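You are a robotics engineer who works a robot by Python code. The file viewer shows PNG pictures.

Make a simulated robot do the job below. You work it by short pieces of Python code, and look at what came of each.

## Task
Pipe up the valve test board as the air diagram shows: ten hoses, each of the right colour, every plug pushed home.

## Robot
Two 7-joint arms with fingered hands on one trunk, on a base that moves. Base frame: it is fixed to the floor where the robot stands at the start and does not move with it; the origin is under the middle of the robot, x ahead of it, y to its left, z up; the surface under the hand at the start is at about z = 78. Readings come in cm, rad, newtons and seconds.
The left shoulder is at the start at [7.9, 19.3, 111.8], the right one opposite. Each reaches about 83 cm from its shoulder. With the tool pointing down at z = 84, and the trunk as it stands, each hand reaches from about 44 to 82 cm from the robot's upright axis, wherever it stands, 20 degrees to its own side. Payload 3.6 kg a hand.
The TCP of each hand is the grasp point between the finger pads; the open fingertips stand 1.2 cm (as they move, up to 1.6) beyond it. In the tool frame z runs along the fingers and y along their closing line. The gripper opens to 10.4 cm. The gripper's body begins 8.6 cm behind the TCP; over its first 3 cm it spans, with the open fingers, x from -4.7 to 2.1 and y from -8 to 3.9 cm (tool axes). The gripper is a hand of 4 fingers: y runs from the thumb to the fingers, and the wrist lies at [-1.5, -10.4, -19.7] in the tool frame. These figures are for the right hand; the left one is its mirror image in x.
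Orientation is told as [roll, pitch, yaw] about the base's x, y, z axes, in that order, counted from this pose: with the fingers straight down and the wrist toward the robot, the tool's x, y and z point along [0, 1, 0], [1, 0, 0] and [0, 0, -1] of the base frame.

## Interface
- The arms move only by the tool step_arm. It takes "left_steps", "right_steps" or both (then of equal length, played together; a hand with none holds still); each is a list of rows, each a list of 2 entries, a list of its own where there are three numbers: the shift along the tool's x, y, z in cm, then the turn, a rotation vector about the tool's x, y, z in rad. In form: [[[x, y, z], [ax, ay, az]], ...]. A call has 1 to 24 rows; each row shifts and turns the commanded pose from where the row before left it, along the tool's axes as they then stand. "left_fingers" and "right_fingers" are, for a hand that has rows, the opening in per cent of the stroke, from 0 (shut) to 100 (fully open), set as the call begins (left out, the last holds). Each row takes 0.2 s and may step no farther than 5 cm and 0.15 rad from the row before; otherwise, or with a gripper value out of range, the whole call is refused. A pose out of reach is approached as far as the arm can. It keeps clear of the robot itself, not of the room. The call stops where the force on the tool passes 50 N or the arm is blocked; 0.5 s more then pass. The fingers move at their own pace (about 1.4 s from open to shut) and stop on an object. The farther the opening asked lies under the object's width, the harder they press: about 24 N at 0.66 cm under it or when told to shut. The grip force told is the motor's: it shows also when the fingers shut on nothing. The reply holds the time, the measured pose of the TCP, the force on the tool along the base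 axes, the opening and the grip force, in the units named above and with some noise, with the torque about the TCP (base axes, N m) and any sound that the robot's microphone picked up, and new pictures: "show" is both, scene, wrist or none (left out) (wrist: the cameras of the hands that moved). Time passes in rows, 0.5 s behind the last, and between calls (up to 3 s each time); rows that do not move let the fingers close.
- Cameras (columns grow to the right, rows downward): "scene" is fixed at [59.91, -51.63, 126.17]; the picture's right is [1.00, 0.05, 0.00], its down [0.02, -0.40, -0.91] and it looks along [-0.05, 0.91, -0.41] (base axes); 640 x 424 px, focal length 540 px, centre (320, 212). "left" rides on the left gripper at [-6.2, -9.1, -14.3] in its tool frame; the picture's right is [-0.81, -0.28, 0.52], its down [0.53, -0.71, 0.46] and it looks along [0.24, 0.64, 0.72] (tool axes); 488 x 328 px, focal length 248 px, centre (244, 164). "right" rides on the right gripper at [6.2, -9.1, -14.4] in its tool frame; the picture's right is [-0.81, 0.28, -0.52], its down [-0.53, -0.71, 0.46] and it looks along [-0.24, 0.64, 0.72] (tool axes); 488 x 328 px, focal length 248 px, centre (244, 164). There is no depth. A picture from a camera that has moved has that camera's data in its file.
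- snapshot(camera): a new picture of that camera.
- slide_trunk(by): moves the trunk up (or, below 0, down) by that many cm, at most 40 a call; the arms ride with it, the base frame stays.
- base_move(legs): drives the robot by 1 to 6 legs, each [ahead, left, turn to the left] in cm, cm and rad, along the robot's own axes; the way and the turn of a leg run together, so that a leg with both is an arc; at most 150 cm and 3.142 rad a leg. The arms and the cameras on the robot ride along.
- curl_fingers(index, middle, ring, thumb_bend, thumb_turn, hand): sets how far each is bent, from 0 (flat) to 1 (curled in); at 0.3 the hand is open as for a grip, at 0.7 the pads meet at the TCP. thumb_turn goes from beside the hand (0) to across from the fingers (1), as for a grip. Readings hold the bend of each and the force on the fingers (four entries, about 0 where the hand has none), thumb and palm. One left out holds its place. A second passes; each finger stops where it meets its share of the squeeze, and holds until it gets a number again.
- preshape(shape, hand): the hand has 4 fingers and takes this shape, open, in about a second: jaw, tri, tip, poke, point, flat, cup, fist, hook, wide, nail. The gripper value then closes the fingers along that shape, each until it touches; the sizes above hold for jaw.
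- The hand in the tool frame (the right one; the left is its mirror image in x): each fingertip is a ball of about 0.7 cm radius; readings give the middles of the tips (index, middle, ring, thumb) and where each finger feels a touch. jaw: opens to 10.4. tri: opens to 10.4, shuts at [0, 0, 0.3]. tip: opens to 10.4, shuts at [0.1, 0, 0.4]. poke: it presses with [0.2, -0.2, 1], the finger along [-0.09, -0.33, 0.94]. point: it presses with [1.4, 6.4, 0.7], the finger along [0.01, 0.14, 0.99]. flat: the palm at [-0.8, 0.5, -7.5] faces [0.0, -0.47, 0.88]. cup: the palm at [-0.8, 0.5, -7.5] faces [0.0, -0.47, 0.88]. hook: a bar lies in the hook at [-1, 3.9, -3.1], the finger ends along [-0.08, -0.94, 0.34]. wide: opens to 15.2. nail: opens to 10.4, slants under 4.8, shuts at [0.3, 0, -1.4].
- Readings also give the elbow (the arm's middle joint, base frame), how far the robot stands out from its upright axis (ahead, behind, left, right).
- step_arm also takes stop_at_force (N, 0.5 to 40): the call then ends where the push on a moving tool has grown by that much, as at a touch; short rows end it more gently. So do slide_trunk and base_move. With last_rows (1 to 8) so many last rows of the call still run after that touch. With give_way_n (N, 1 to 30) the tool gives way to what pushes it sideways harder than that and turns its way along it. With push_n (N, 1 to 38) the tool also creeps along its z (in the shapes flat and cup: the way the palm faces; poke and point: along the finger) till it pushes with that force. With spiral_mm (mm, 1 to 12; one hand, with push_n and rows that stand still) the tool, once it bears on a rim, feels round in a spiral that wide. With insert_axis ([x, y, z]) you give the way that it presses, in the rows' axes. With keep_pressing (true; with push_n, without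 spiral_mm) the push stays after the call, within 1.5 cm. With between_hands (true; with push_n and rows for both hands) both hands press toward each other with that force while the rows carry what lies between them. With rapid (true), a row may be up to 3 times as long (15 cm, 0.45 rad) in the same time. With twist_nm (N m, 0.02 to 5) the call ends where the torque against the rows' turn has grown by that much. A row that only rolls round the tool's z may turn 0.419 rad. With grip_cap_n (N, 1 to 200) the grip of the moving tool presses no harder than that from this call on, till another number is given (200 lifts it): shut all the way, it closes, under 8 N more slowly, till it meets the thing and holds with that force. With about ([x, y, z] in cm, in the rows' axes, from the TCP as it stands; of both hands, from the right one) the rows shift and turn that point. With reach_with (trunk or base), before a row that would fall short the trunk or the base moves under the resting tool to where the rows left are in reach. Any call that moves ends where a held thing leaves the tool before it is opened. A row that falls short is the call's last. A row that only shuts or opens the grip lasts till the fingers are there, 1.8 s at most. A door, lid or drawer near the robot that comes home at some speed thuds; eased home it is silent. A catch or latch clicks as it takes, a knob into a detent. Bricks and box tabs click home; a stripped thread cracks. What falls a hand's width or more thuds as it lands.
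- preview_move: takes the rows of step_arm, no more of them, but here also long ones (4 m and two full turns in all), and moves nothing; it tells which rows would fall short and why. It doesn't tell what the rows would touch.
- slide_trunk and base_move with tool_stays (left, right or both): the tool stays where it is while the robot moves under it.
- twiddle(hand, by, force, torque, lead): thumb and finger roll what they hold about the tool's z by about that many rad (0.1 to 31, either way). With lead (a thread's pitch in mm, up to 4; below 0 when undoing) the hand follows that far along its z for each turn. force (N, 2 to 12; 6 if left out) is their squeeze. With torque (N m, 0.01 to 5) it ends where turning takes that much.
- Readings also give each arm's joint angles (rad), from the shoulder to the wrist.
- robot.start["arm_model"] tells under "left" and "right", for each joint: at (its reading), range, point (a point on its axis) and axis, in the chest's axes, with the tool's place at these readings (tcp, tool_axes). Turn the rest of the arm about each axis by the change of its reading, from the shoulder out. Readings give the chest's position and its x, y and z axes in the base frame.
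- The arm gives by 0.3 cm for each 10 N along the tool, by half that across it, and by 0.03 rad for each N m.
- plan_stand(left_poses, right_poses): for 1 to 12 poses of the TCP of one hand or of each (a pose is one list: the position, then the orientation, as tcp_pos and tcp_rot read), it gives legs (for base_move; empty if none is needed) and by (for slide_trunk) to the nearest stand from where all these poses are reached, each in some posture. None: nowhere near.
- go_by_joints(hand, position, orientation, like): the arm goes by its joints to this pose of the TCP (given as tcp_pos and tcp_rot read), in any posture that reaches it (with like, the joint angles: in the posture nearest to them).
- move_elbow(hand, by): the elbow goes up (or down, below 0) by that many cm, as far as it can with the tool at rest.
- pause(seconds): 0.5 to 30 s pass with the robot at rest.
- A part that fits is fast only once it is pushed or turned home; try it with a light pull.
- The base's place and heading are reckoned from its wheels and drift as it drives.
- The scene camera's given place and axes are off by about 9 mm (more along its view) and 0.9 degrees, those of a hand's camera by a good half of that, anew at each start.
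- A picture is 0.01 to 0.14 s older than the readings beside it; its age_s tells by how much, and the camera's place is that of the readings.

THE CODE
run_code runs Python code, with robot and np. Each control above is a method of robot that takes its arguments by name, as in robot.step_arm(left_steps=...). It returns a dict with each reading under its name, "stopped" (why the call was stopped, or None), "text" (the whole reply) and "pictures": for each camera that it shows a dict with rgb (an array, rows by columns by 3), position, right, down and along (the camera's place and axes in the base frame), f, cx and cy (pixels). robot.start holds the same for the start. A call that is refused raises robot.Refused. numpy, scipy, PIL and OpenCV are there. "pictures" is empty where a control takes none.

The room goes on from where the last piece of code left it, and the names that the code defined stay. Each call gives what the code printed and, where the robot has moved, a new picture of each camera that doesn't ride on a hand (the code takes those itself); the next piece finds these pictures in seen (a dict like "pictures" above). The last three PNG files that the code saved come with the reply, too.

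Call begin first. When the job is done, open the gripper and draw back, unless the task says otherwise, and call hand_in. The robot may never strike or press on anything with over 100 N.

Request:
begin()

```text
The code runs in /workdir/runs/start0.
t: 0.0
left_tcp_pos: [35.21, 41.24, 112.9]
left_tcp_rot: [0.0, 0.001, 0.001]
left_force: [0.1, 0.4, 0.0]
left_moment: [-0.03, -0.03, -0.01]
left_grip_width: 10.35
left_grasp_force: 0.0
left_shape: jaw
left_bend: [0.3, 0.3, 0.3, 0.3, 0.97]
left_finger forces: [0.0, 0.0, 0.0, 0.0, 0.0, 0.0]
left_fingertips: [[-0.6, 5.84, 0.28], [1.01, 5.94, 0.45], [2.79, 5.96, 0.03], [-0.01, -5.93, 0.18]]
left_joint angles: [0.522, 1.417, 0.99, 2.068, 1.611, -1.897, 0.389]
left_elbow: [9.65, 50.58, 109.22]
right_tcp_pos: [41.96, 2.97, 102.65]
right_tcp_rot: [0.002, 0.0, -0.002]
right_force: [-0.1, 0.6, 0.7]
right_moment: [-0.01, -0.03, 0.03]
right_grip_width: 10.36
right_grasp_force: 0.3
right_shape: jaw
right_bend: [0.3, 0.3, 0.3, 0.3, 0.97]
right_finger forces: [0.1, 0.1, 0.0, 0.0, 0.0, 0.0]
right_fingertips: [[0.63, 5.84, 0.26], [-1.08, 5.91, 0.45], [-2.86, 5.9, -0.03], [-0.01, -5.95, 0.21]]
right_joint angles: [2.155, 0.278, -1.218, 2.173, 1.138, -2.011, 1.691]
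right_elbow: [38.48, -25.2, 113.91]
trunk travel left (down, up): [-35.0, 18.6]
robot x, y, heading: [-0.22, -0.19, 0.001]
stands out: [49.5, 27.3, 56.8, 32.2]
chest position: [6.2, 0.03, 112.75]
chest axes: [[0.8515, 0.0, -0.5243], [0.0, 1.0, 0.0], [0.5243, 0.0, 0.8515]]
at 0 s; pictures: scene
```

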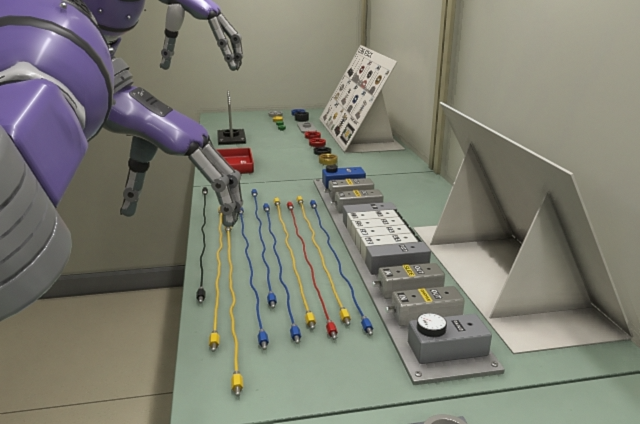

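```python
from PIL import Image
import json
def save(p,name,scale=1):
    im=Image.fromarray(np.asarray(p['rgb']).astype(np.uint8))
    if scale!=1: im=im.resize((int(im.width*scale),int(im.height*scale)),Image.LANCZOS)
    im.save(name)
print(robot.start.keys())
print(robot.start['arm_model'])
for c in ['left','right','scene']:
    r=robot.snapshot(camera=c)
    p=r['pictures'][c]
    print(c,{k:v for k,v in p.items() if k!='rgb'})
    save(p,c+'.png',2)
print(r['text'])
```

```text
dict_keys(['stopped', 'text', 't', 'left_tcp_pos', 'left_tcp_rot', 'left_force', 'left_moment', 'left_grip_width', 'left_grasp_force', 'left_shape', 'left_bend', 'left_finger forces', 'left_fingertips', 'left_joint angles', 'left_elbow', 'right_tcp_pos', 'right_tcp_rot', 'right_force', 'right_moment', 'right_grip_width', 'right_grasp_force', 'right_shape', 'right_bend', 'right_finger forces', 'right_fingertips', 'right_joint angles', 'right_elbow', 'trunk travel left (down, up)', 'robot x, y, heading', 'stands out', 'chest position', 'chest axes', 'pictures', 'arm_model'])
{'left': {'at': [0.52203, 1.41721, 0.98925, 2.06769, 1.61164, -1.89787, 0.38851], 'range': [[-1.15192, 2.96706], [-0.40143, 2.56563], [-2.56563, 2.56563], [0.03491, 2.51327], [-2.86234, 2.86234], [-2.00713, 2.00713], [-3.00197, 3.00197]], 'point': [[2.0, 12.46, 0.0], [2.0, 19.26, 0.0], [2.71, 28.51, -1.24], [4.57, 50.47, -1.25], [5.04, 49.87, 8.38], [5.44, 42.85, 26.66], [10.56, 42.85, 24.66]], 'axis': [[0.0, -1.0, 0.0], [0.8668, 0.0, 0.4986], [-0.0763, -0.9882, 0.1326], [0.995, -0.084, -0.0539], [-0.0202, 0.3587, -0.9332], [-0.1382, -0.9255, -0.3527], [-0.9312, 0.0001, 0.3645]], 'slides': [False, False, False, False, False, False, False], 'tcp': [24.67, 41.34, 15.34], 'tool_axes': [[0.0001, 1.0, 0.0], [0.8515, -0.0001, 0.5243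], [0.5243, -0.0001, -0.8515]]}, 'right': {'at': [2.15513, 0.27768, -1.21789, 2.17311, 1.13813, -2.00992, 1.69157], 'range': [[-1.15192, 2.96706], [-0.40143, 2.56563], [-2.56563, 2.56563], [0.03491, 2.51327], [-2.86234, 2.86234], [-2.00713, 2.00713], [-3.00197, 3.00197]], 'point': [[2.0, -12.46, 0.0], [2.0, -19.26, 0.0], [9.51, -21.83, 4.97], [27.1, -25.18, 17.81], [25.06, -16.06, 20.29], [16.54, 1.54, 21.34], [21.66, 1.54, 19.34]], 'axis': [[0.0, -1.0, 0.0], [0.5516, 0.0, -0.8341], [0.8022, -0.274, 0.5305], [-0.5966, -0.3324, 0.7305], [-0.4348, 0.8989, 0.0539], [0.3623, 0.1198, 0.9243], [0.9311, -0.0008, -0.3648]], 'slides': [False, False, False, False, False, False, False], 'tcp': [35.78, 3.03, 10.02], 'tool_axes': [[0.001, 1.0, 0.0002], [0.8517, -0.0009, 0.5241], [0.5241, -0.0003, -0.8517]]}}
left {'position': array([ 26.15,  35.25, 127.24]), 'right': array([-0.2757, -0.8106, -0.5167]), 'down': array([-0.7136,  0.5327, -0.4549]), 'along': array([ 0.644 ,  0.2433, -0.7253]), 'f': 248.2, 'cx': 244.0, 'cy': 164.0, 'age_s': 0.018}
right {'position': array([ 32.8 ,   9.16, 116.96]), 'right': array([ 0.273 , -0.8109,  0.5177]), 'down': array([-0.7145, -0.5313, -0.4552]), 'along': array([ 0.6441, -0.2457, -0.7244]), 'f': 248.2, 'cx': 244.0, 'cy': 164.0, 'age_s': 0.013}
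scene {'position': array([ 59.91, -51.63, 126.17]), 'right': array([0.9985, 0.0542, 0.    ]), 'down': array([ 0.022 , -0.4044, -0.9143]), 'along': array([-0.0496,  0.913 , -0.405 ]), 'f': 539.7, 'cx': 320.0, 'cy': 212.0, 'age_s': 0.097}
taken
at 0 s; pictures: left.png, right.png, scene.png
```

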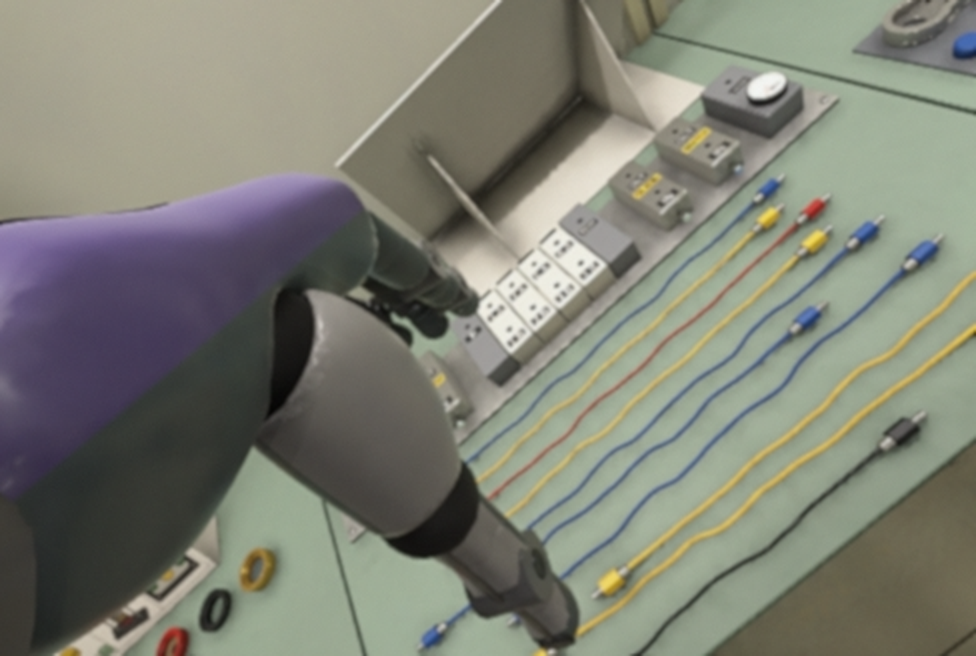

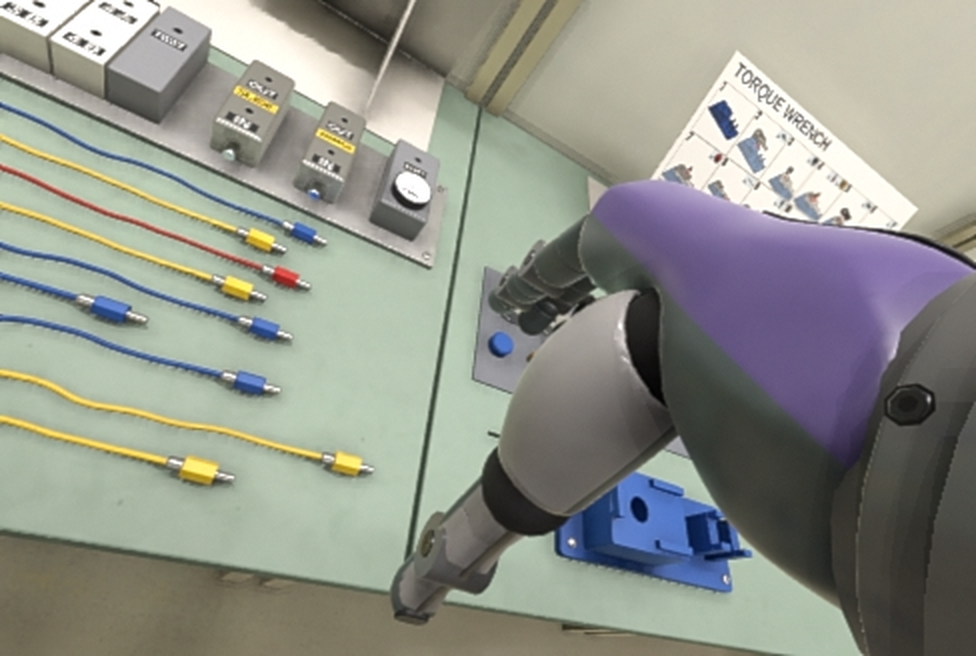

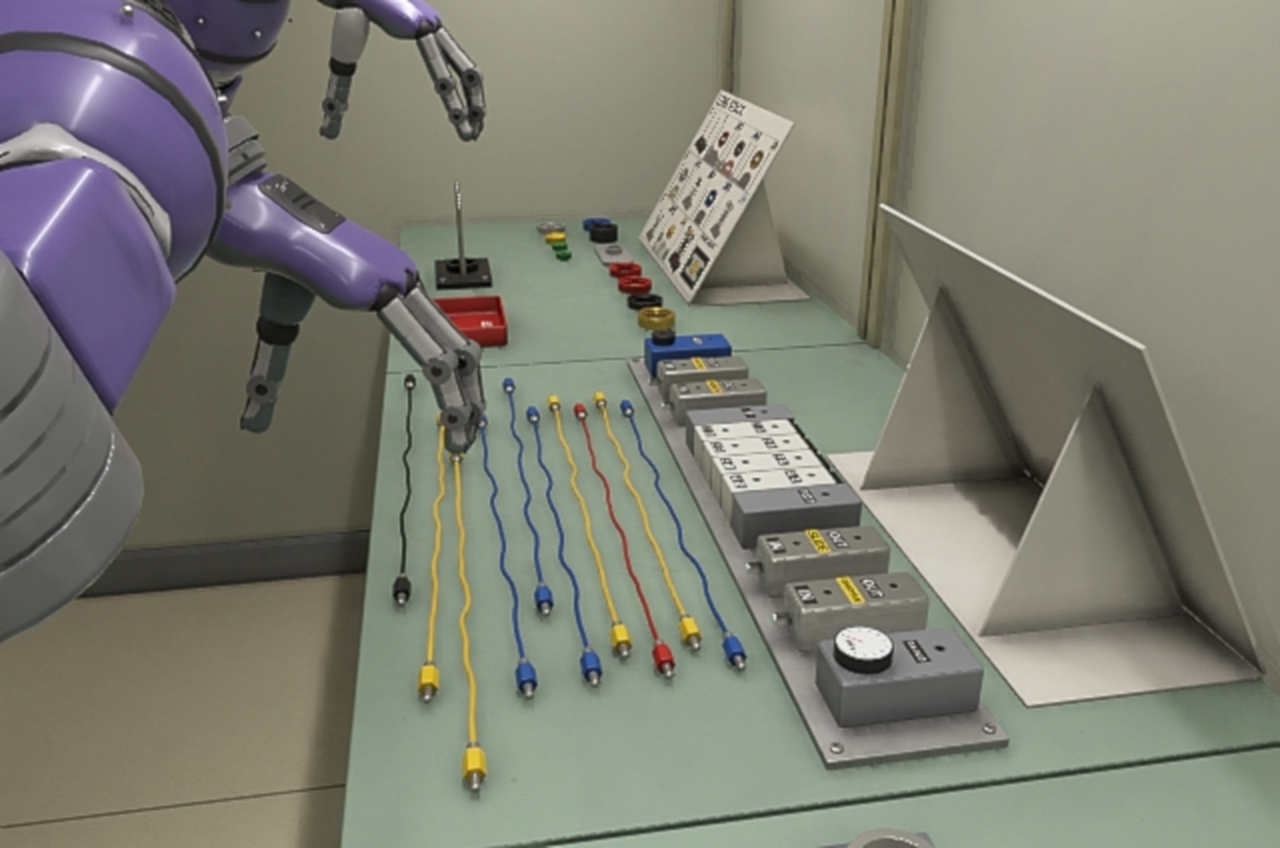

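```python
import time
from scipy.spatial.transform import Rotation as Rot
R0=np.array([[0,1,0],[1,0,0],[0,0,-1.]]).T
def rpy2R(r): return Rot.from_euler('xyz',r).as_matrix()@R0
def R2rpy(R): return Rot.from_matrix(R@R0.T).as_euler('xyz')
def ray(p,u,v):
    d=np.array(p['along'])+np.array(p['right'])*(u-p['cx'])/p['f']+np.array(p['down'])*(v-p['cy'])/p['f']
    return np.array(p['position'],float),d/np.linalg.norm(d)
def onz(p,u,v,z):
    o,d=ray(p,u,v); return o+d*(z-o[2])/d[2]
def proj(p,X):
    X=np.asarray(X,float)-p['position']
    z=X@p['along']
    return np.stack([p['cx']+p['f']*(X@p['right'])/z,p['cy']+p['f']*(X@p['down'])/z],-1)
def tri(obs):
    A=np.zeros((3,3));b=np.zeros(3)
    for p,u,v in obs:
        o,d=ray(p,u,v);M=np.eye(3)-np.outer(d,d);A+=M;b+=M@o
    X=np.linalg.solve(A,b)
    return X,[np.round(proj(p,X)-[u,v],1) for p,u,v in obs]
np.set_printoptions(precision=2,suppress=True,linewidth=150)
P0={c:robot.snapshot(camera=c)['pictures'][c] for c in ['left','right','scene']}
S=P0['scene']
for n,(u,v) in dict(plate_nr=(826,765),plate_fr=(1008,742),plate_nl=(627,360),easel_nr=(1030,705),easel_fr=(1260,680),easel_nl=(830,455),edge1=(342,845),edge2=(400,228),wall=(880,348),wall2=(1278,685),
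   blkR=(402,590),blkL=(410,382),y1R=(428,680),y2R=(474,762),bR=(735,650),bL=(627,408)).items():
    print(n,onz(S,u/2,v/2,78))
print(tri([(S,885/2,205/2),(P0['left'],337/2,163/2)]))
print(tri([(S,836/2,748/2),(P0['right'],427/2,256/2)]))
print(tri([(S,1030/2,705/2),(P0['left'],655/2,130/2)]))
print(tri([(S,474/2,762/2),(P0['right'],347/2,464/2)]))
print(tri([(S,735/2,650/2),(P0['right'],301/2,233/2),(P0['left'],768/2,190/2)]))
print(tri([(S,863/2,642/2),(P0['right'],411/2,187/2),(P0['left'],767/2,87/2)]))
```

```text
plate_nr [68.89  3.53 78.  ]
plate_fr [81.15  6.4  78.  ]
plate_nl [51.27 76.95 78.  ]
easel_nr [83.65 10.35 78.  ]
easel_fr [100.9   14.08  78.  ]
easel_nl [74.07 50.12 78.  ]
edge1 [39.88 -4.81 78.  ]
edge2 [  4.36 144.77  78.  ]
wall [84.07 83.21 78.  ]
wall2 [101.91  13.56  78.  ]
blkR [36.39 22.43 78.  ]
blkL [25.59 67.96 78.  ]
y1R [41.28 10.84 78.  ]
y2R [46.23  2.58 78.  ]
bR [63.37 15.65 78.  ]
bL [52.29 61.38 78.  ]
(array([ 77.87,  52.  , 104.2 ]), [array([ 1.4, -3.2]), array([2.4, 2.2])])
(array([70.08,  5.28, 78.5 ]), [array([ 3. , -3.4]), array([-0.4,  2.8])])
(array([86.88, 17.16, 73.7 ]), [array([ 5. , -5.1]), array([2.9, 2.4])])
(array([46.71,  2.7 , 78.24]), [array([ 3.7, -1.9]), array([-0.3,  3.5])])
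(array([63.6 , 15.87, 78.55]), [array([ 1.6, -3.8]), array([2.3, 3.9]), array([-1.5,  1.4])])
(array([71.79,  9.97, 83.73]), [array([ 1.1, -4.2]), array([1.9, 3.8]), array([-1.9,  1.6])])
at 0 s; pictures: none, as the robot has not moved
```

```python
TH=np.radians(13.5)
RT=Rot.from_euler('z',TH).as_matrix()   # table axes in base frame
def T2B(x): return np.asarray(x,float)@RT.T
def B2T(x): return np.asarray(x,float)@RT
last={}
def upd(r):
    last.update({k:v for k,v in r.items() if k not in('pictures',)})
    return r
def brief(r,h=None):
    s=f"t={r.get('t')} stopped={r.get('stopped')}"
    for hh in ([h] if h else ['left','right']):
        if hh+'_tcp_pos' in r:
            s+=f"\n {hh}: T={B2T(r[hh+'_tcp_pos'])} rot={np.array(r[hh+'_tcp_rot'])} F={B2T(r[hh+'_force'])} w={r[hh+'_grip_width']} gf={r[hh+'_grasp_force']} q={np.array(r[hh+'_joint angles'])}"
    print(s)
r=upd(robot.base_move(legs=[[0,0,float(TH)],[0,25,0]]))
print(r['text'])
for c in ['left','right']:
    p=robot.snapshot(camera=c)['pictures'][c]; P0[c+'1']=p
    save(p,c+'.png',2)
```

```text
t: 3.5
left_tcp_pos: [18.94, 73.39, 112.87]
left_tcp_rot: [-0.002, -0.001, 0.23]
left_force: [-0.1, 0.1, 1.0]
left_moment: [0.01, -0.01, -0.03]
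left_grip_width: 10.35
left_grasp_force: 0.0
left_shape: jaw
left_bend: [0.3, 0.3, 0.3, 0.3, 0.97]
left_finger forces: [0.0, 0.1, 0.0, 0.0, 0.0, 0.0]
left_fingertips: [[-0.6, 5.84, 0.28], [1.01, 5.94, 0.45], [2.79, 5.96, 0.03], [-0.01, -5.93, 0.18]]
left_joint angles: [0.522, 1.417, 0.99, 2.068, 1.611, -1.897, 0.389]
left_elbow: [-8.31, 76.05, 108.99]
right_tcp_pos: [34.18, 37.49, 102.5]
right_tcp_rot: [-0.001, 0.0, 0.23]
right_force: [0.2, 0.1, -0.2]
right_moment: [0.05, -0.01, 0.03]
right_grip_width: 10.36
right_grasp_force: 0.0
right_shape: jaw
right_bend: [0.3, 0.3, 0.3, 0.3, 0.97]
right_finger forces: [0.1, 0.0, 0.0, 0.0, 0.0, 0.0]
right_fingertips: [[0.63, 5.84, 0.26], [-1.08, 5.91, 0.45], [-2.86, 5.9, -0.03], [-0.01, -5.95, 0.21]]
right_joint angles: [2.155, 0.278, -1.218, 2.173, 1.138, -2.011, 1.691]
right_elbow: [37.14, 9.2, 113.71]
trunk travel left (down, up): [-35.0, 18.6]
robot x, y, heading: [-5.95, 24.95, 0.232]
stands out: [49.5, 27.3, 56.9, 32.1]
chest position: [0.07, 26.35, 112.83]
chest axes: [[0.8291, 0.1939, -0.5244], [-0.2281, 0.9736, -0.0007], [0.5104, 0.1202, 0.8515]]
at 4 s; pictures: scene, left.png, right.png
```

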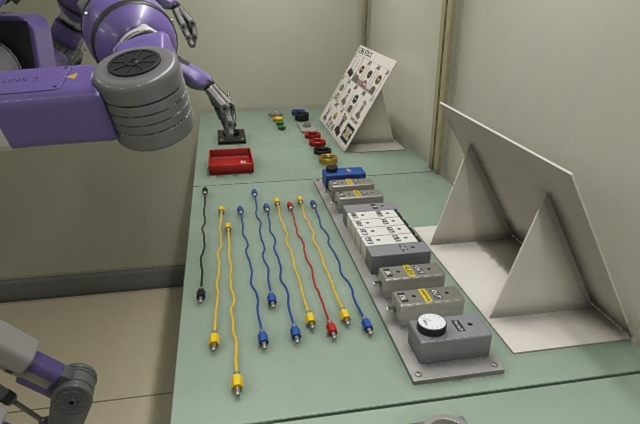

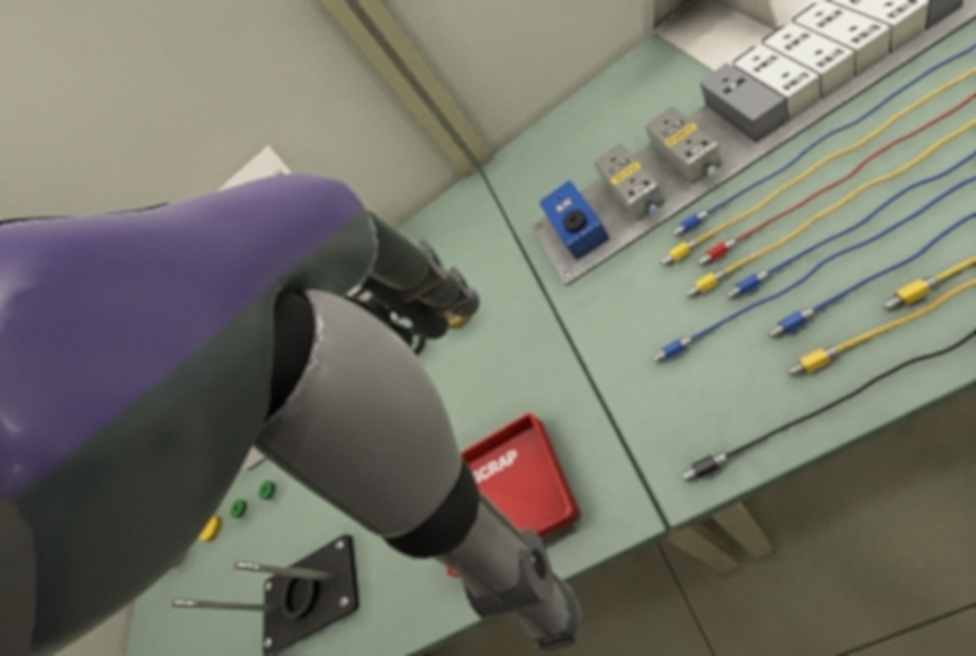

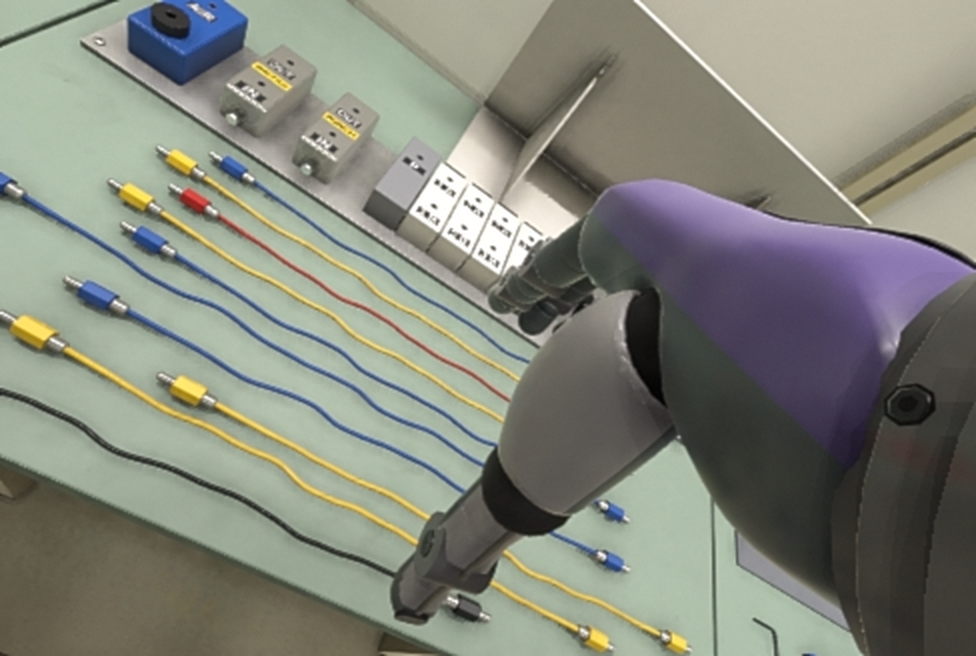

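```python
from scipy.optimize import least_squares
import cv2, pickle
def rx(a): return Rot.from_euler('x',a,degrees=True).as_matrix()
def ry(a): return Rot.from_euler('y',a,degrees=True).as_matrix()
def rz(a): return Rot.from_euler('z',a,degrees=True).as_matrix()
def pose(h):
    return B2T(last[h+'_tcp_pos']), RT.T@rpy2R(last[h+'_tcp_rot'])
def rows_to(p0,R0_,p1,R1,ds=3.0,da=0.12,nmin=1):
    rv=Rot.from_matrix(R0_.T@R1).as_rotvec()
    n=int(max(nmin,np.ceil(np.linalg.norm(p1-p0)/ds),np.ceil(np.linalg.norm(rv)/da)))
    rows=[];R=R0_.copy();dR=Rot.from_rotvec(rv/n).as_matrix()
    for i in range(n):
        rows.append([(R.T@(p1-p0)/n).tolist(),(rv/n).tolist()]);R=R@dR
    return rows
def step(h,rows,fingers=None,**kw):
    a={h+'_steps':rows}
    if fingers is not None: a[h+'_fingers']=fingers
    return upd(robot.step_arm(**a,**kw))
def move(h,p,R=None,ds=3.0,da=0.12,fingers=None,nmin=1,**kw):
    p0,R_=pose(h)
    if R is None: R=R_
    rows=rows_to(p0,R_,np.asarray(p,float),R,ds,da,nmin)
    for i in range(0,len(rows),24):
        r=step(h,rows[i:i+24],fingers,**kw)
        if r['stopped']: print('STOPPED',r['stopped']);break
    return r
def err(h,p,R):
    p0,R_=pose(h);return p0-p,np.degrees(Rot.from_matrix(R_@R.T).as_rotvec())
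def preview(h,way):
    p0,R_=pose(h);rows=[]
    for p,R in way:
        rows+=rows_to(p0,R_,np.asarray(p,float),R,30,1.0);p0,R_=np.asarray(p,float),R
    return robot.preview_move(**{h+'_steps':rows})['text']
PICS=[]
def snap(c):
    r=robot.snapshot(camera=c);p=dict(r['pictures'][c])
    for k in ['position','right','down','along']: p[k]=B2T(p[k])
    p['cam']=c;p['id']=len(PICS)
    if c!='scene': p['tcp'],p['R']=pose(c)
    PICS.append(p);return p
AM=robot.start['arm_model']
def chest():
    return B2T(last['chest position']),RT.T@np.array(last['chest axes']).T
def fk(h,q,ch=None,pts=False):
    m=AM[h];R=np.eye(3);t=np.zeros(3);P=[]
    for i in range(7):
        a=np.array(m['axis'][i]);a/=np.linalg.norm(a);pt=np.array(m['point'][i])
        P.append(R@pt+t)
        Ri=Rot.from_rotvec(a*(q[i]-m['at'][i])).as_matrix()
        t=t+R@(pt-Ri@pt);R=R@Ri
    cp,cR=ch if ch is not None else chest()
    p=cR@(R@np.array(m['tcp'])+t)+cp;Rt=cR@R@np.array(m['tool_axes']).T
    if pts: return p,Rt,np.array(P)@cR.T+cp
    return p,Rt
print(fk('right',last['right_joint angles'],pts=True),pose('right'))
print(chest())
print(preview('right',[([64,25,92],R0)]))
```

```text
(array([ 41.97,  28.4 , 102.59]), array([[ 0.01,  1.  , -0.  ],
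       [ 1.  , -0.01, -0.  ],
       [-0.  , -0.  , -1.  ]]), array([[  7.85,  13.14, 111.79],
       [  7.82,   6.34, 111.79],
       [ 16.8 ,   3.71, 112.09],
       [ 38.49,   0.24, 113.8 ],
       [ 38.11,   9.37, 116.97],
       [ 31.51,  27.01, 122.32],
       [ 34.82,  26.98, 117.93]])) (array([ 41.99,  28.47, 102.5 ]), array([[ 0.01,  1.  , -0.  ],
       [ 1.  , -0.01, -0.  ],
       [-0.  , -0.  , -1.  ]]))
(array([  6.22,  25.61, 112.83]), array([[ 0.85,  0.01,  0.52],
       [-0.01,  1.  , -0.  ],
       [-0.52, -0.  ,  0.85]]))
every row is in reach
right fingertips at the last pose, as now bent (base frame): [[61.9, 41.1, 91.8], [62.4, 39.5, 91.7], [62.8, 37.8, 92.1], [50.6, 37.8, 91.9]]
at 4 s; pictures: scene
```

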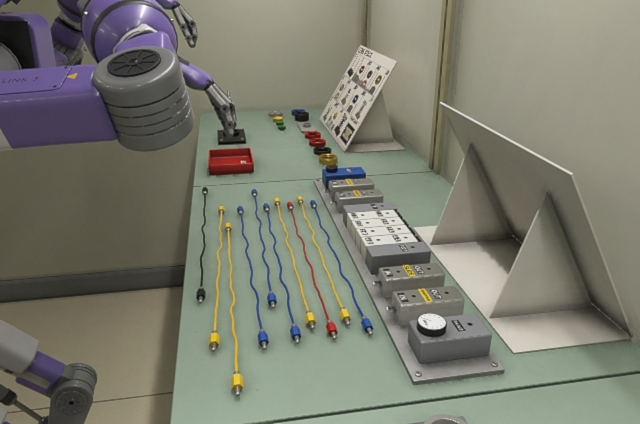

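```python
r=move('right',[66,36,93],R0);brief(r,'right')
p=snap('right');save(p,'a.png',3)
r=move('right',[68,20,91],R0);brief(r,'right')
p=snap('right');save(p,'b.png',3)
r=move('right',[68,6,91],R0);brief(r,'right')
p=snap('right');save(p,'c.png',3)
```

```text
t=5.8 stopped=None
 right: T=[65.76 35.86 93.11] rot=[-0.    0.    0.23] F=[-0.92  0.02 -0.4 ] w=10.36 gf=0.1 q=[ 2.1  -0.06 -1.51  1.    0.95 -1.31  1.13]
t=7.5 stopped=None
 right: T=[68.03 19.97 90.96] rot=[0.   0.   0.24] F=[-0.75 -0.13 -0.5 ] w=10.36 gf=0.1 q=[ 2.05  0.38 -1.5   1.29  0.96 -1.21  1.  ]
t=8.9 stopped=None
 right: T=[67.89  6.17 90.88] rot=[ 0.   -0.    0.24] F=[ 0.05  0.19 -0.3 ] w=10.36 gf=0.1 q=[ 2.04  0.69 -1.49  1.4   1.06 -1.1   0.79]
at 9 s; pictures: scene, a.png, b.png, c.png
```

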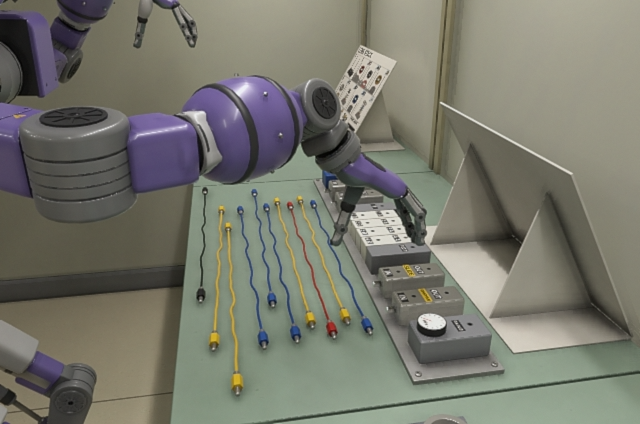

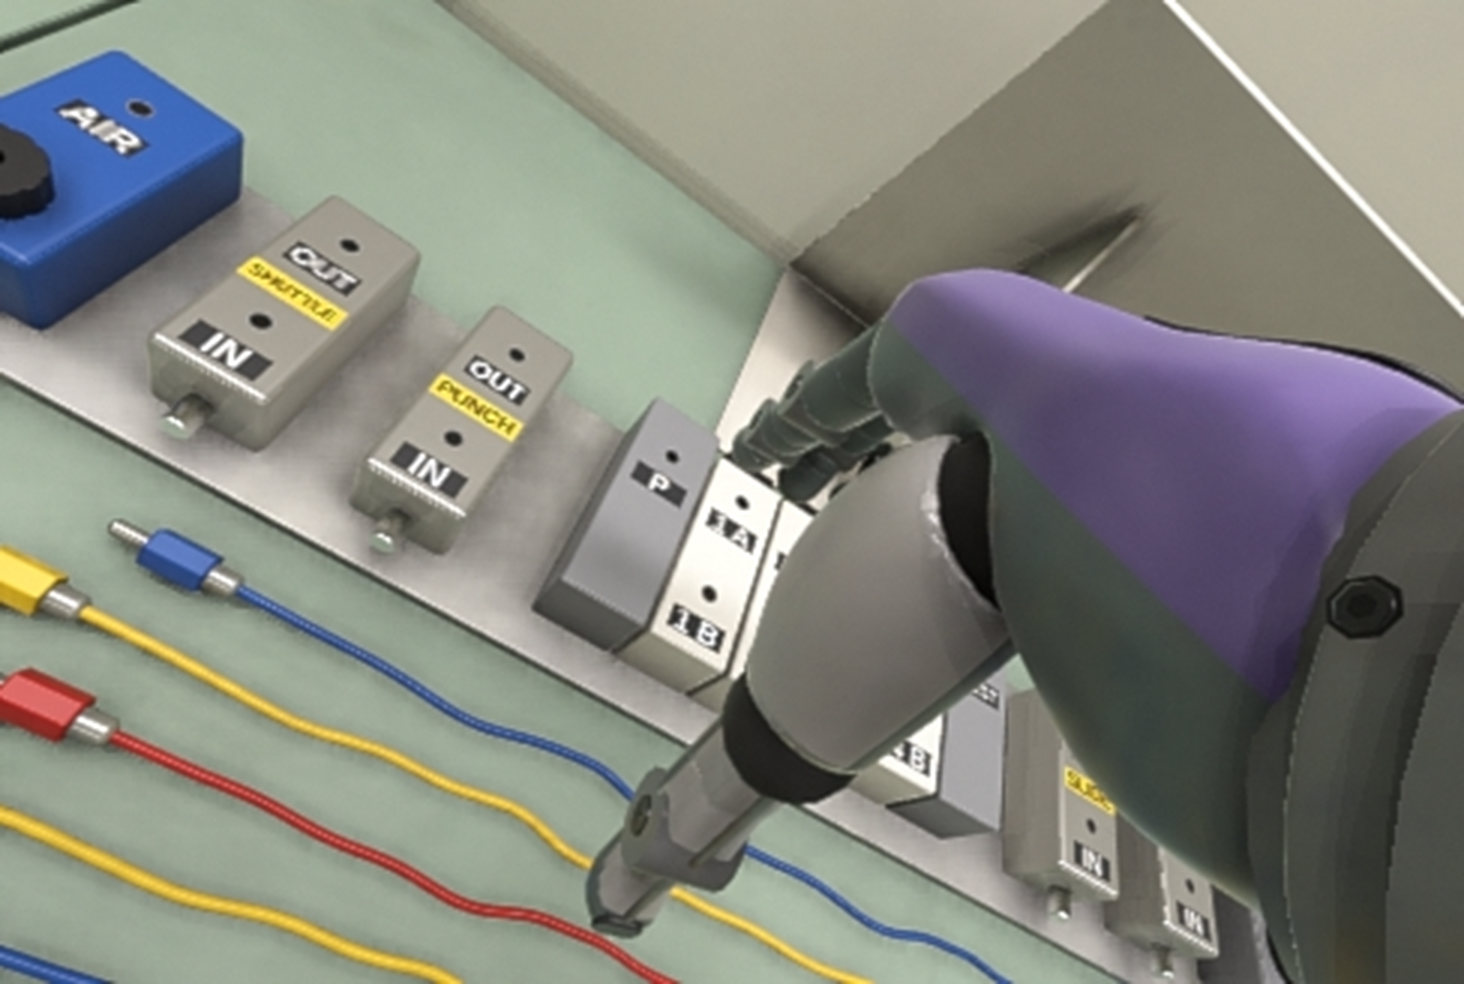

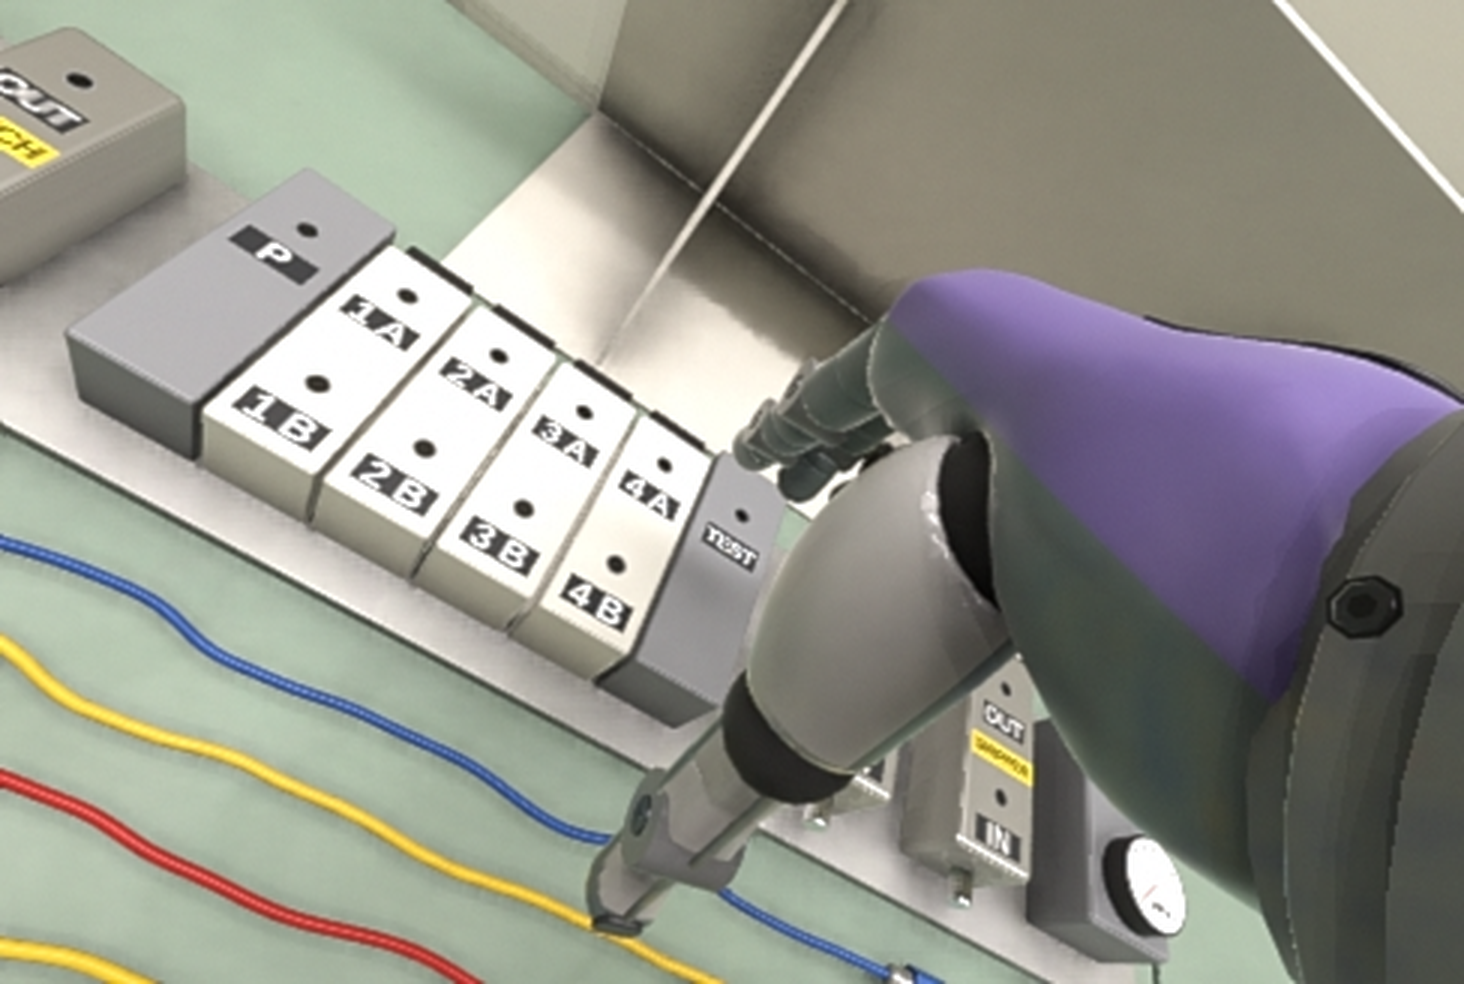

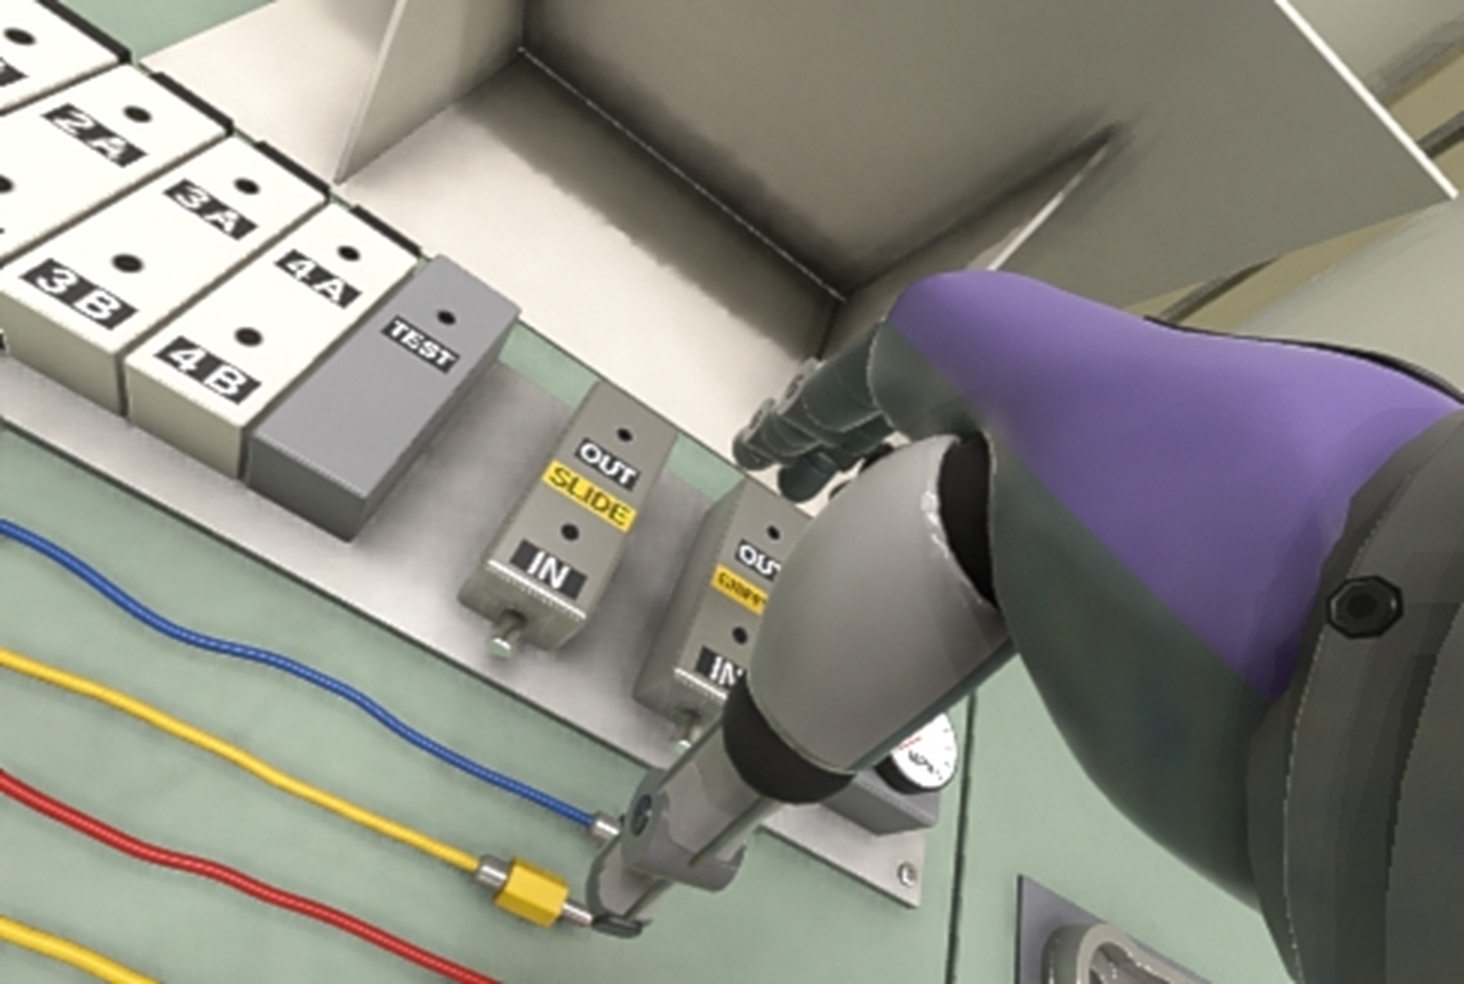

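```python
views=[([68,-8,91],R0),([64,-6,93],rx(30)@R0),([68,10,90],rx(35)@R0),([68,12,92],rx(-30)@rz(15)@R0),([66,26,92],ry(-25)@R0),([66,44,92],rz(25)@R0),([66,46,92],rx(30)@rz(10)@R0)]
print(preview('right',views))
ims=[]
for pp,RR in views:
    r=move('right',pp,RR);brief(r,'right')
    p=snap('right');ims.append(p['rgb'])
def mosaic(ims,cols,name,scale=1):
    ims=[np.asarray(i).astype(np.uint8) for i in ims]
    while len(ims)%cols: ims.append(np.zeros_like(ims[0]))
    M=np.vstack([np.hstack(ims[i:i+cols]) for i in range(0,len(ims),cols)])
    save({'rgb':M},name,scale)
mosaic(ims,3,'a.png',1.2)
```

```text
every row is in reach
right fingertips at the last pose, as now bent (base frame): [[59.0, 63.1, 92.5], [59.7, 61.8, 91.6], [60.4, 60.3, 91.1], [48.4, 58.2, 91.3]]
t=10.4 stopped=None
 right: T=[68.25 -7.95 91.  ] rot=[ 0.   -0.    0.23] F=[ 0.4   0.83 -0.7 ] w=10.36 gf=0.1 q=[ 2.    0.89 -1.42  1.23  1.24 -0.99  0.4 ]
t=12.3 stopped=None
 right: T=[63.93 -6.1  93.03] rot=[ 0.52 -0.01  0.24] F=[ 0.22 -0.36  0.1 ] w=10.36 gf=0.0 q=[ 1.86  1.07 -1.26  1.29  1.79 -0.88  0.24]
t=14.1 stopped=None
 right: T=[68.11 10.15 90.07] rot=[0.62 0.   0.24] F=[-0.54  0.75  0.4 ] w=10.36 gf=0.0 q=[ 1.83  0.78 -1.32  1.3   1.55 -0.72  0.62]
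t=16.5 stopped=None
 right: T=[68.12 12.   92.02] rot=[-0.51  0.13  0.46] F=[ 0.49 -0.12 -0.5 ] w=10.36 gf=0.1 q=[ 2.2   0.36 -1.75  1.26  0.99 -1.32  0.59]
t=18.4 stopped=None
 right: T=[65.89 25.95 92.  ] rot=[ 0.   -0.43  0.24] F=[0.53 0.08 0.5 ] w=10.36 gf=0.1 q=[ 2.03  0.37 -1.66  1.66  0.39 -1.27  1.54]
t=20.4 stopped=None
 right: T=[66.01 43.95 91.91] rot=[ 0.   -0.    0.67] F=[0.09 0.39 0.5 ] w=10.36 gf=0.1 q=[ 2.07 -0.28 -1.48  0.63  1.14 -1.02  0.55]
t=21.9 stopped=None
 right: T=[65.98 46.16 92.17] rot=[ 0.52 -0.09  0.38] F=[-0.36 -0.63  0.2 ] w=10.36 gf=0.0 q=[ 1.98 -0.04 -1.5   0.99  1.03 -0.75  1.2 ]
at 22 s; pictures: scene, a.png
```

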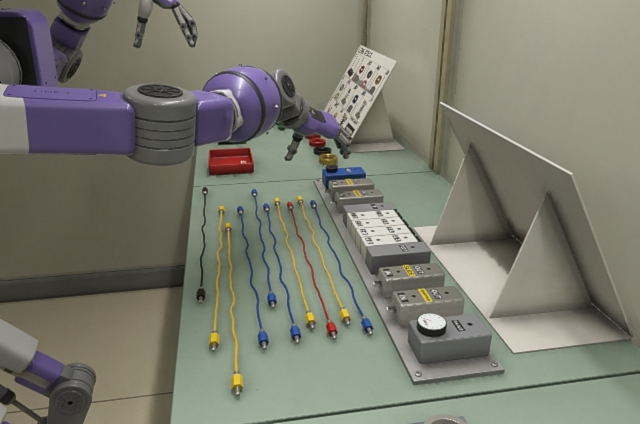

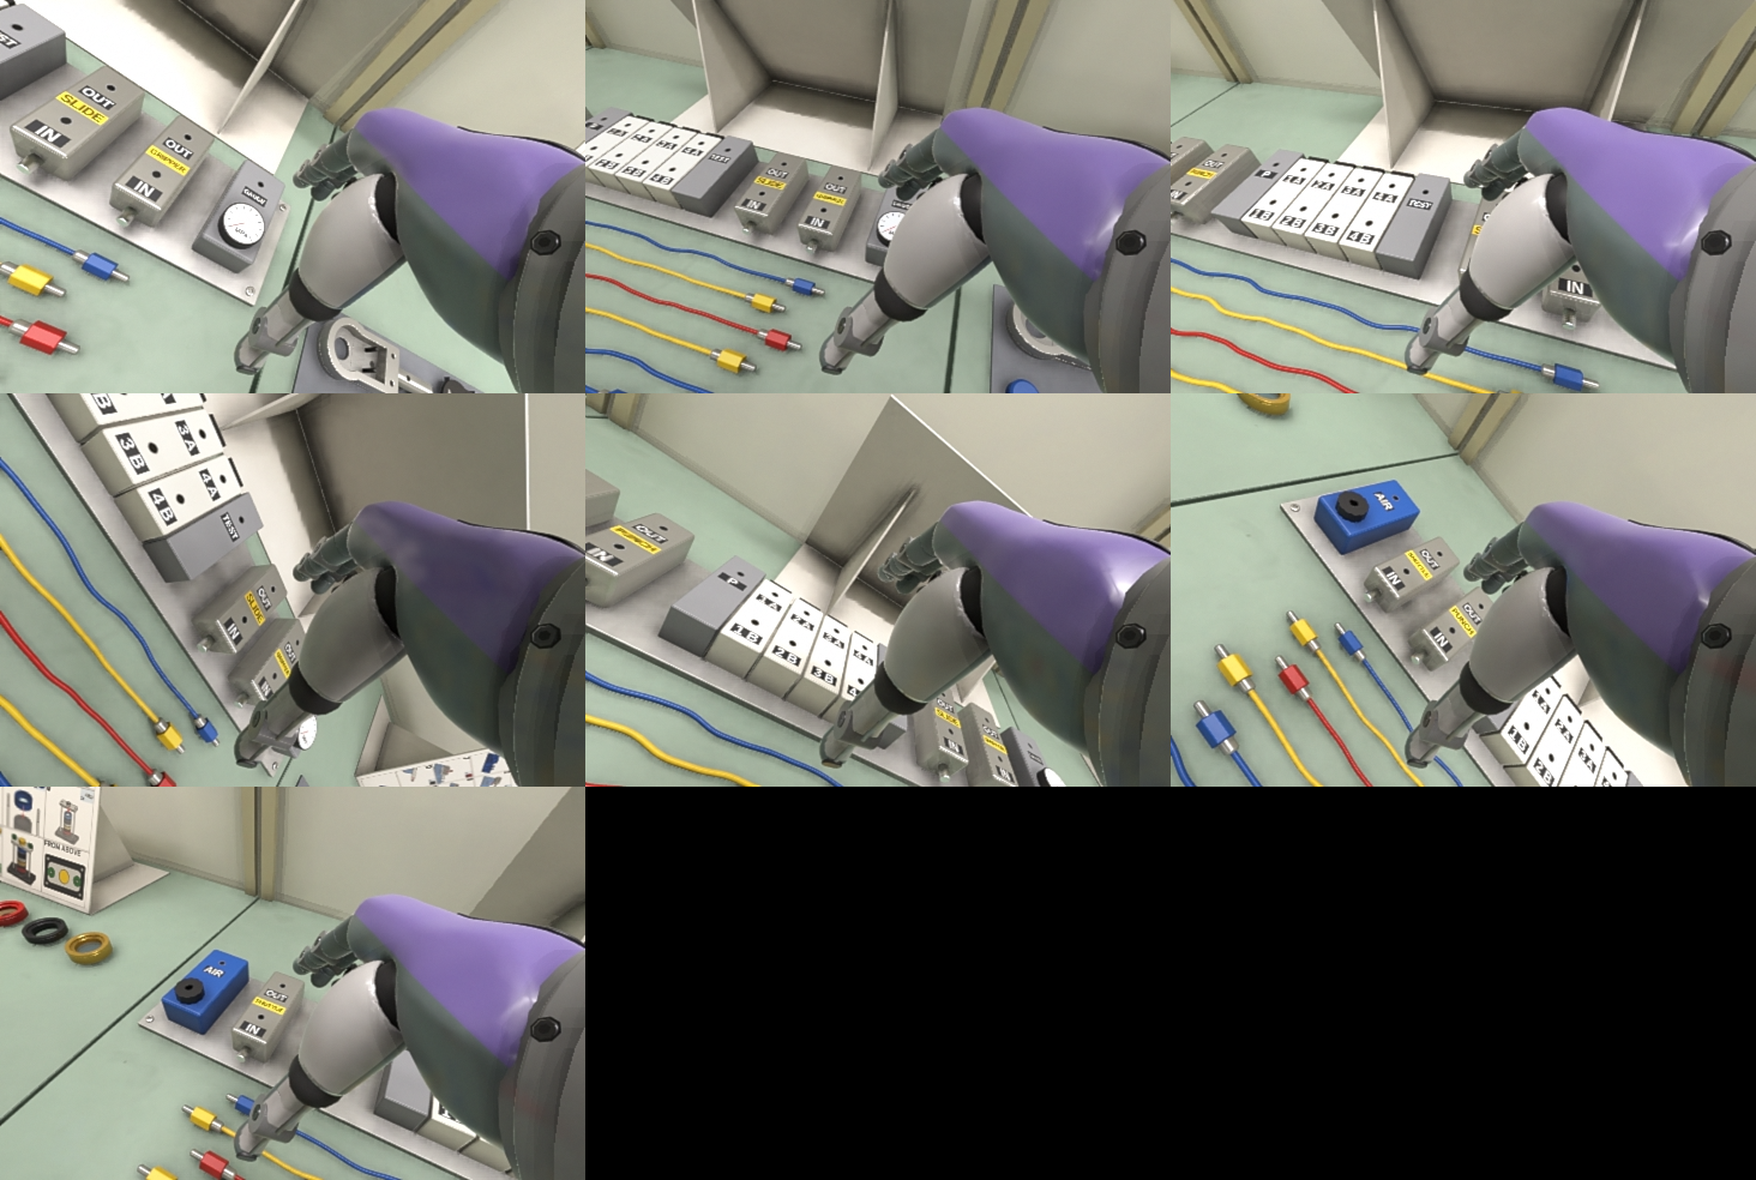

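```python
from scipy import ndimage as ndi
def blob(p,u,v,rad=4,dbg=False):
    g=np.asarray(p['rgb']).astype(float).max(2)
    H,W=g.shape
    if not(6<u<W-7 and 6<v<H-7): return None
    gs=ndi.gaussian_filter(g,1.2)-ndi.gaussian_filter(g,3.5)
    u0,v0=int(round(u)),int(round(v))
    y0,y1,x0,x1=max(v0-rad,5),min(v0+rad+1,H-6),max(u0-rad,5),min(u0+rad+1,W-6)
    w=gs[y0:y1,x0:x1]
    if w.size==0: return None
    j,i=np.unravel_index(np.argmin(w),w.shape);cu,cv=x0+i,y0+j
    yy,xx=np.mgrid[cv-5:cv+6,cu-5:cu+6];w=g[cv-5:cv+6,cu-5:cu+6]
    bg=np.percentile(w,70);lo=w.min()
    if bg-lo<25 or lo>0.7*bg: return None
    wt=np.clip((bg-w)/(bg-lo)-0.3,0,None)
    lab,n=ndi.label(wt>0.15);l=lab[5,5]
    if l==0: return None
    m=lab==l
    if m.sum()>55 or m[0].any() or m[-1].any() or m[:,0].any() or m[:,-1].any(): return None
    wt=wt*ndi.binary_dilation(m)
    return np.array([(xx*wt).sum()/wt.sum()+0.5,(yy*wt).sum()/wt.sum()+0.5])
clicks={0:dict(AIR=(140,107),SHO=(349,245),SHI=(260,321),PUO=(517,354),PUI=(453,438),P=(672,456),A1=(742,502),B1=(709,593),SLI=(1091,826),GRI=(1190,886)),
1:dict(PUO=(79,79),P=(307,230),A1=(407,295),B1=(317,383),A2=(499,355),B2=(424,448),A3=(584,411),B3=(524,508),A4=(665,465),B4=(617,564),TEST=(741,515),GRO=(1006,689),GRI=(1001,797)),
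2:dict(A1=(20,36),A2=(138,114),A3=(246,186),B3=(127,263),A4=(348,253),B4=(248,336),TEST=(446,317),SLO=(625,434),SLI=(570,531),GRO=(773,532),GRI=(740,635)),
3:dict(SLO=(111*2.5,88*2.5),SLI=(66*2.5,120*2.5),GRO=(188*2.5,137*2.5),GRI=(157*2.5,173*2.5),GAU=(263*2.5,184*2.5))}
OBS={}
for i,d in clicks.items():
    for n,(u,v) in d.items():
        b=blob(PICS[i],u/3,v/3,2)
        if b is not None: OBS[(i,n)]=b
        else: print('miss',i,n)
PORT={}
for n in set(k[1] for k in OBS):
    o=[(PICS[i],*OBS[(i,m)]) for (i,m) in OBS if m==n]
    if len(o)>1: print(n,tri(o))
```

```text
miss 1 PUO
miss 2 A1
miss 2 A2
miss 2 B3
miss 2 B4
miss 3 SLI
SLI (array([73.19,  9.96, 82.53]), [array([-0.3,  0.5]), array([ 0.4, -0.7])])
TEST (array([78.38, 17.87, 82.49]), [array([-0.1,  0.1]), array([ 0.1, -0.2])])
SLO (array([78.27,  9.97, 82.59]), [array([ 0.1, -0.2]), array([-0.2,  0.2])])
A3 (array([78.33, 25.55, 82.6 ]), [array([-0.1,  0.1]), array([ 0.1, -0.1])])
GRO (array([78.4 ,  2.46, 82.43]), [array([0.1, 0.1]), array([ 0. , -0.4]), array([-0.1,  0.3])])
A4 (array([78.35, 21.76, 82.56]), [array([-0.1,  0.1]), array([ 0.1, -0.1])])
A1 (array([78.29, 33.1 , 82.77]), [array([-0.2,  0.3]), array([ 0.3, -0.4])])
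GRI (array([73.21,  2.47, 82.45]), [array([-0.5,  0.5]), array([0.3, 0.1]), array([ 0.3, -0.7]), array([ 0.1, -0.2])])
P (array([78.3 , 36.98, 82.79]), [array([-0.2,  0.3]), array([ 0.3, -0.4])])
B1 (array([73.13, 33.09, 82.75]), [array([-0.2,  0.4]), array([ 0.3, -0.5])])
at 22 s; pictures: none, as the robot has not moved
```

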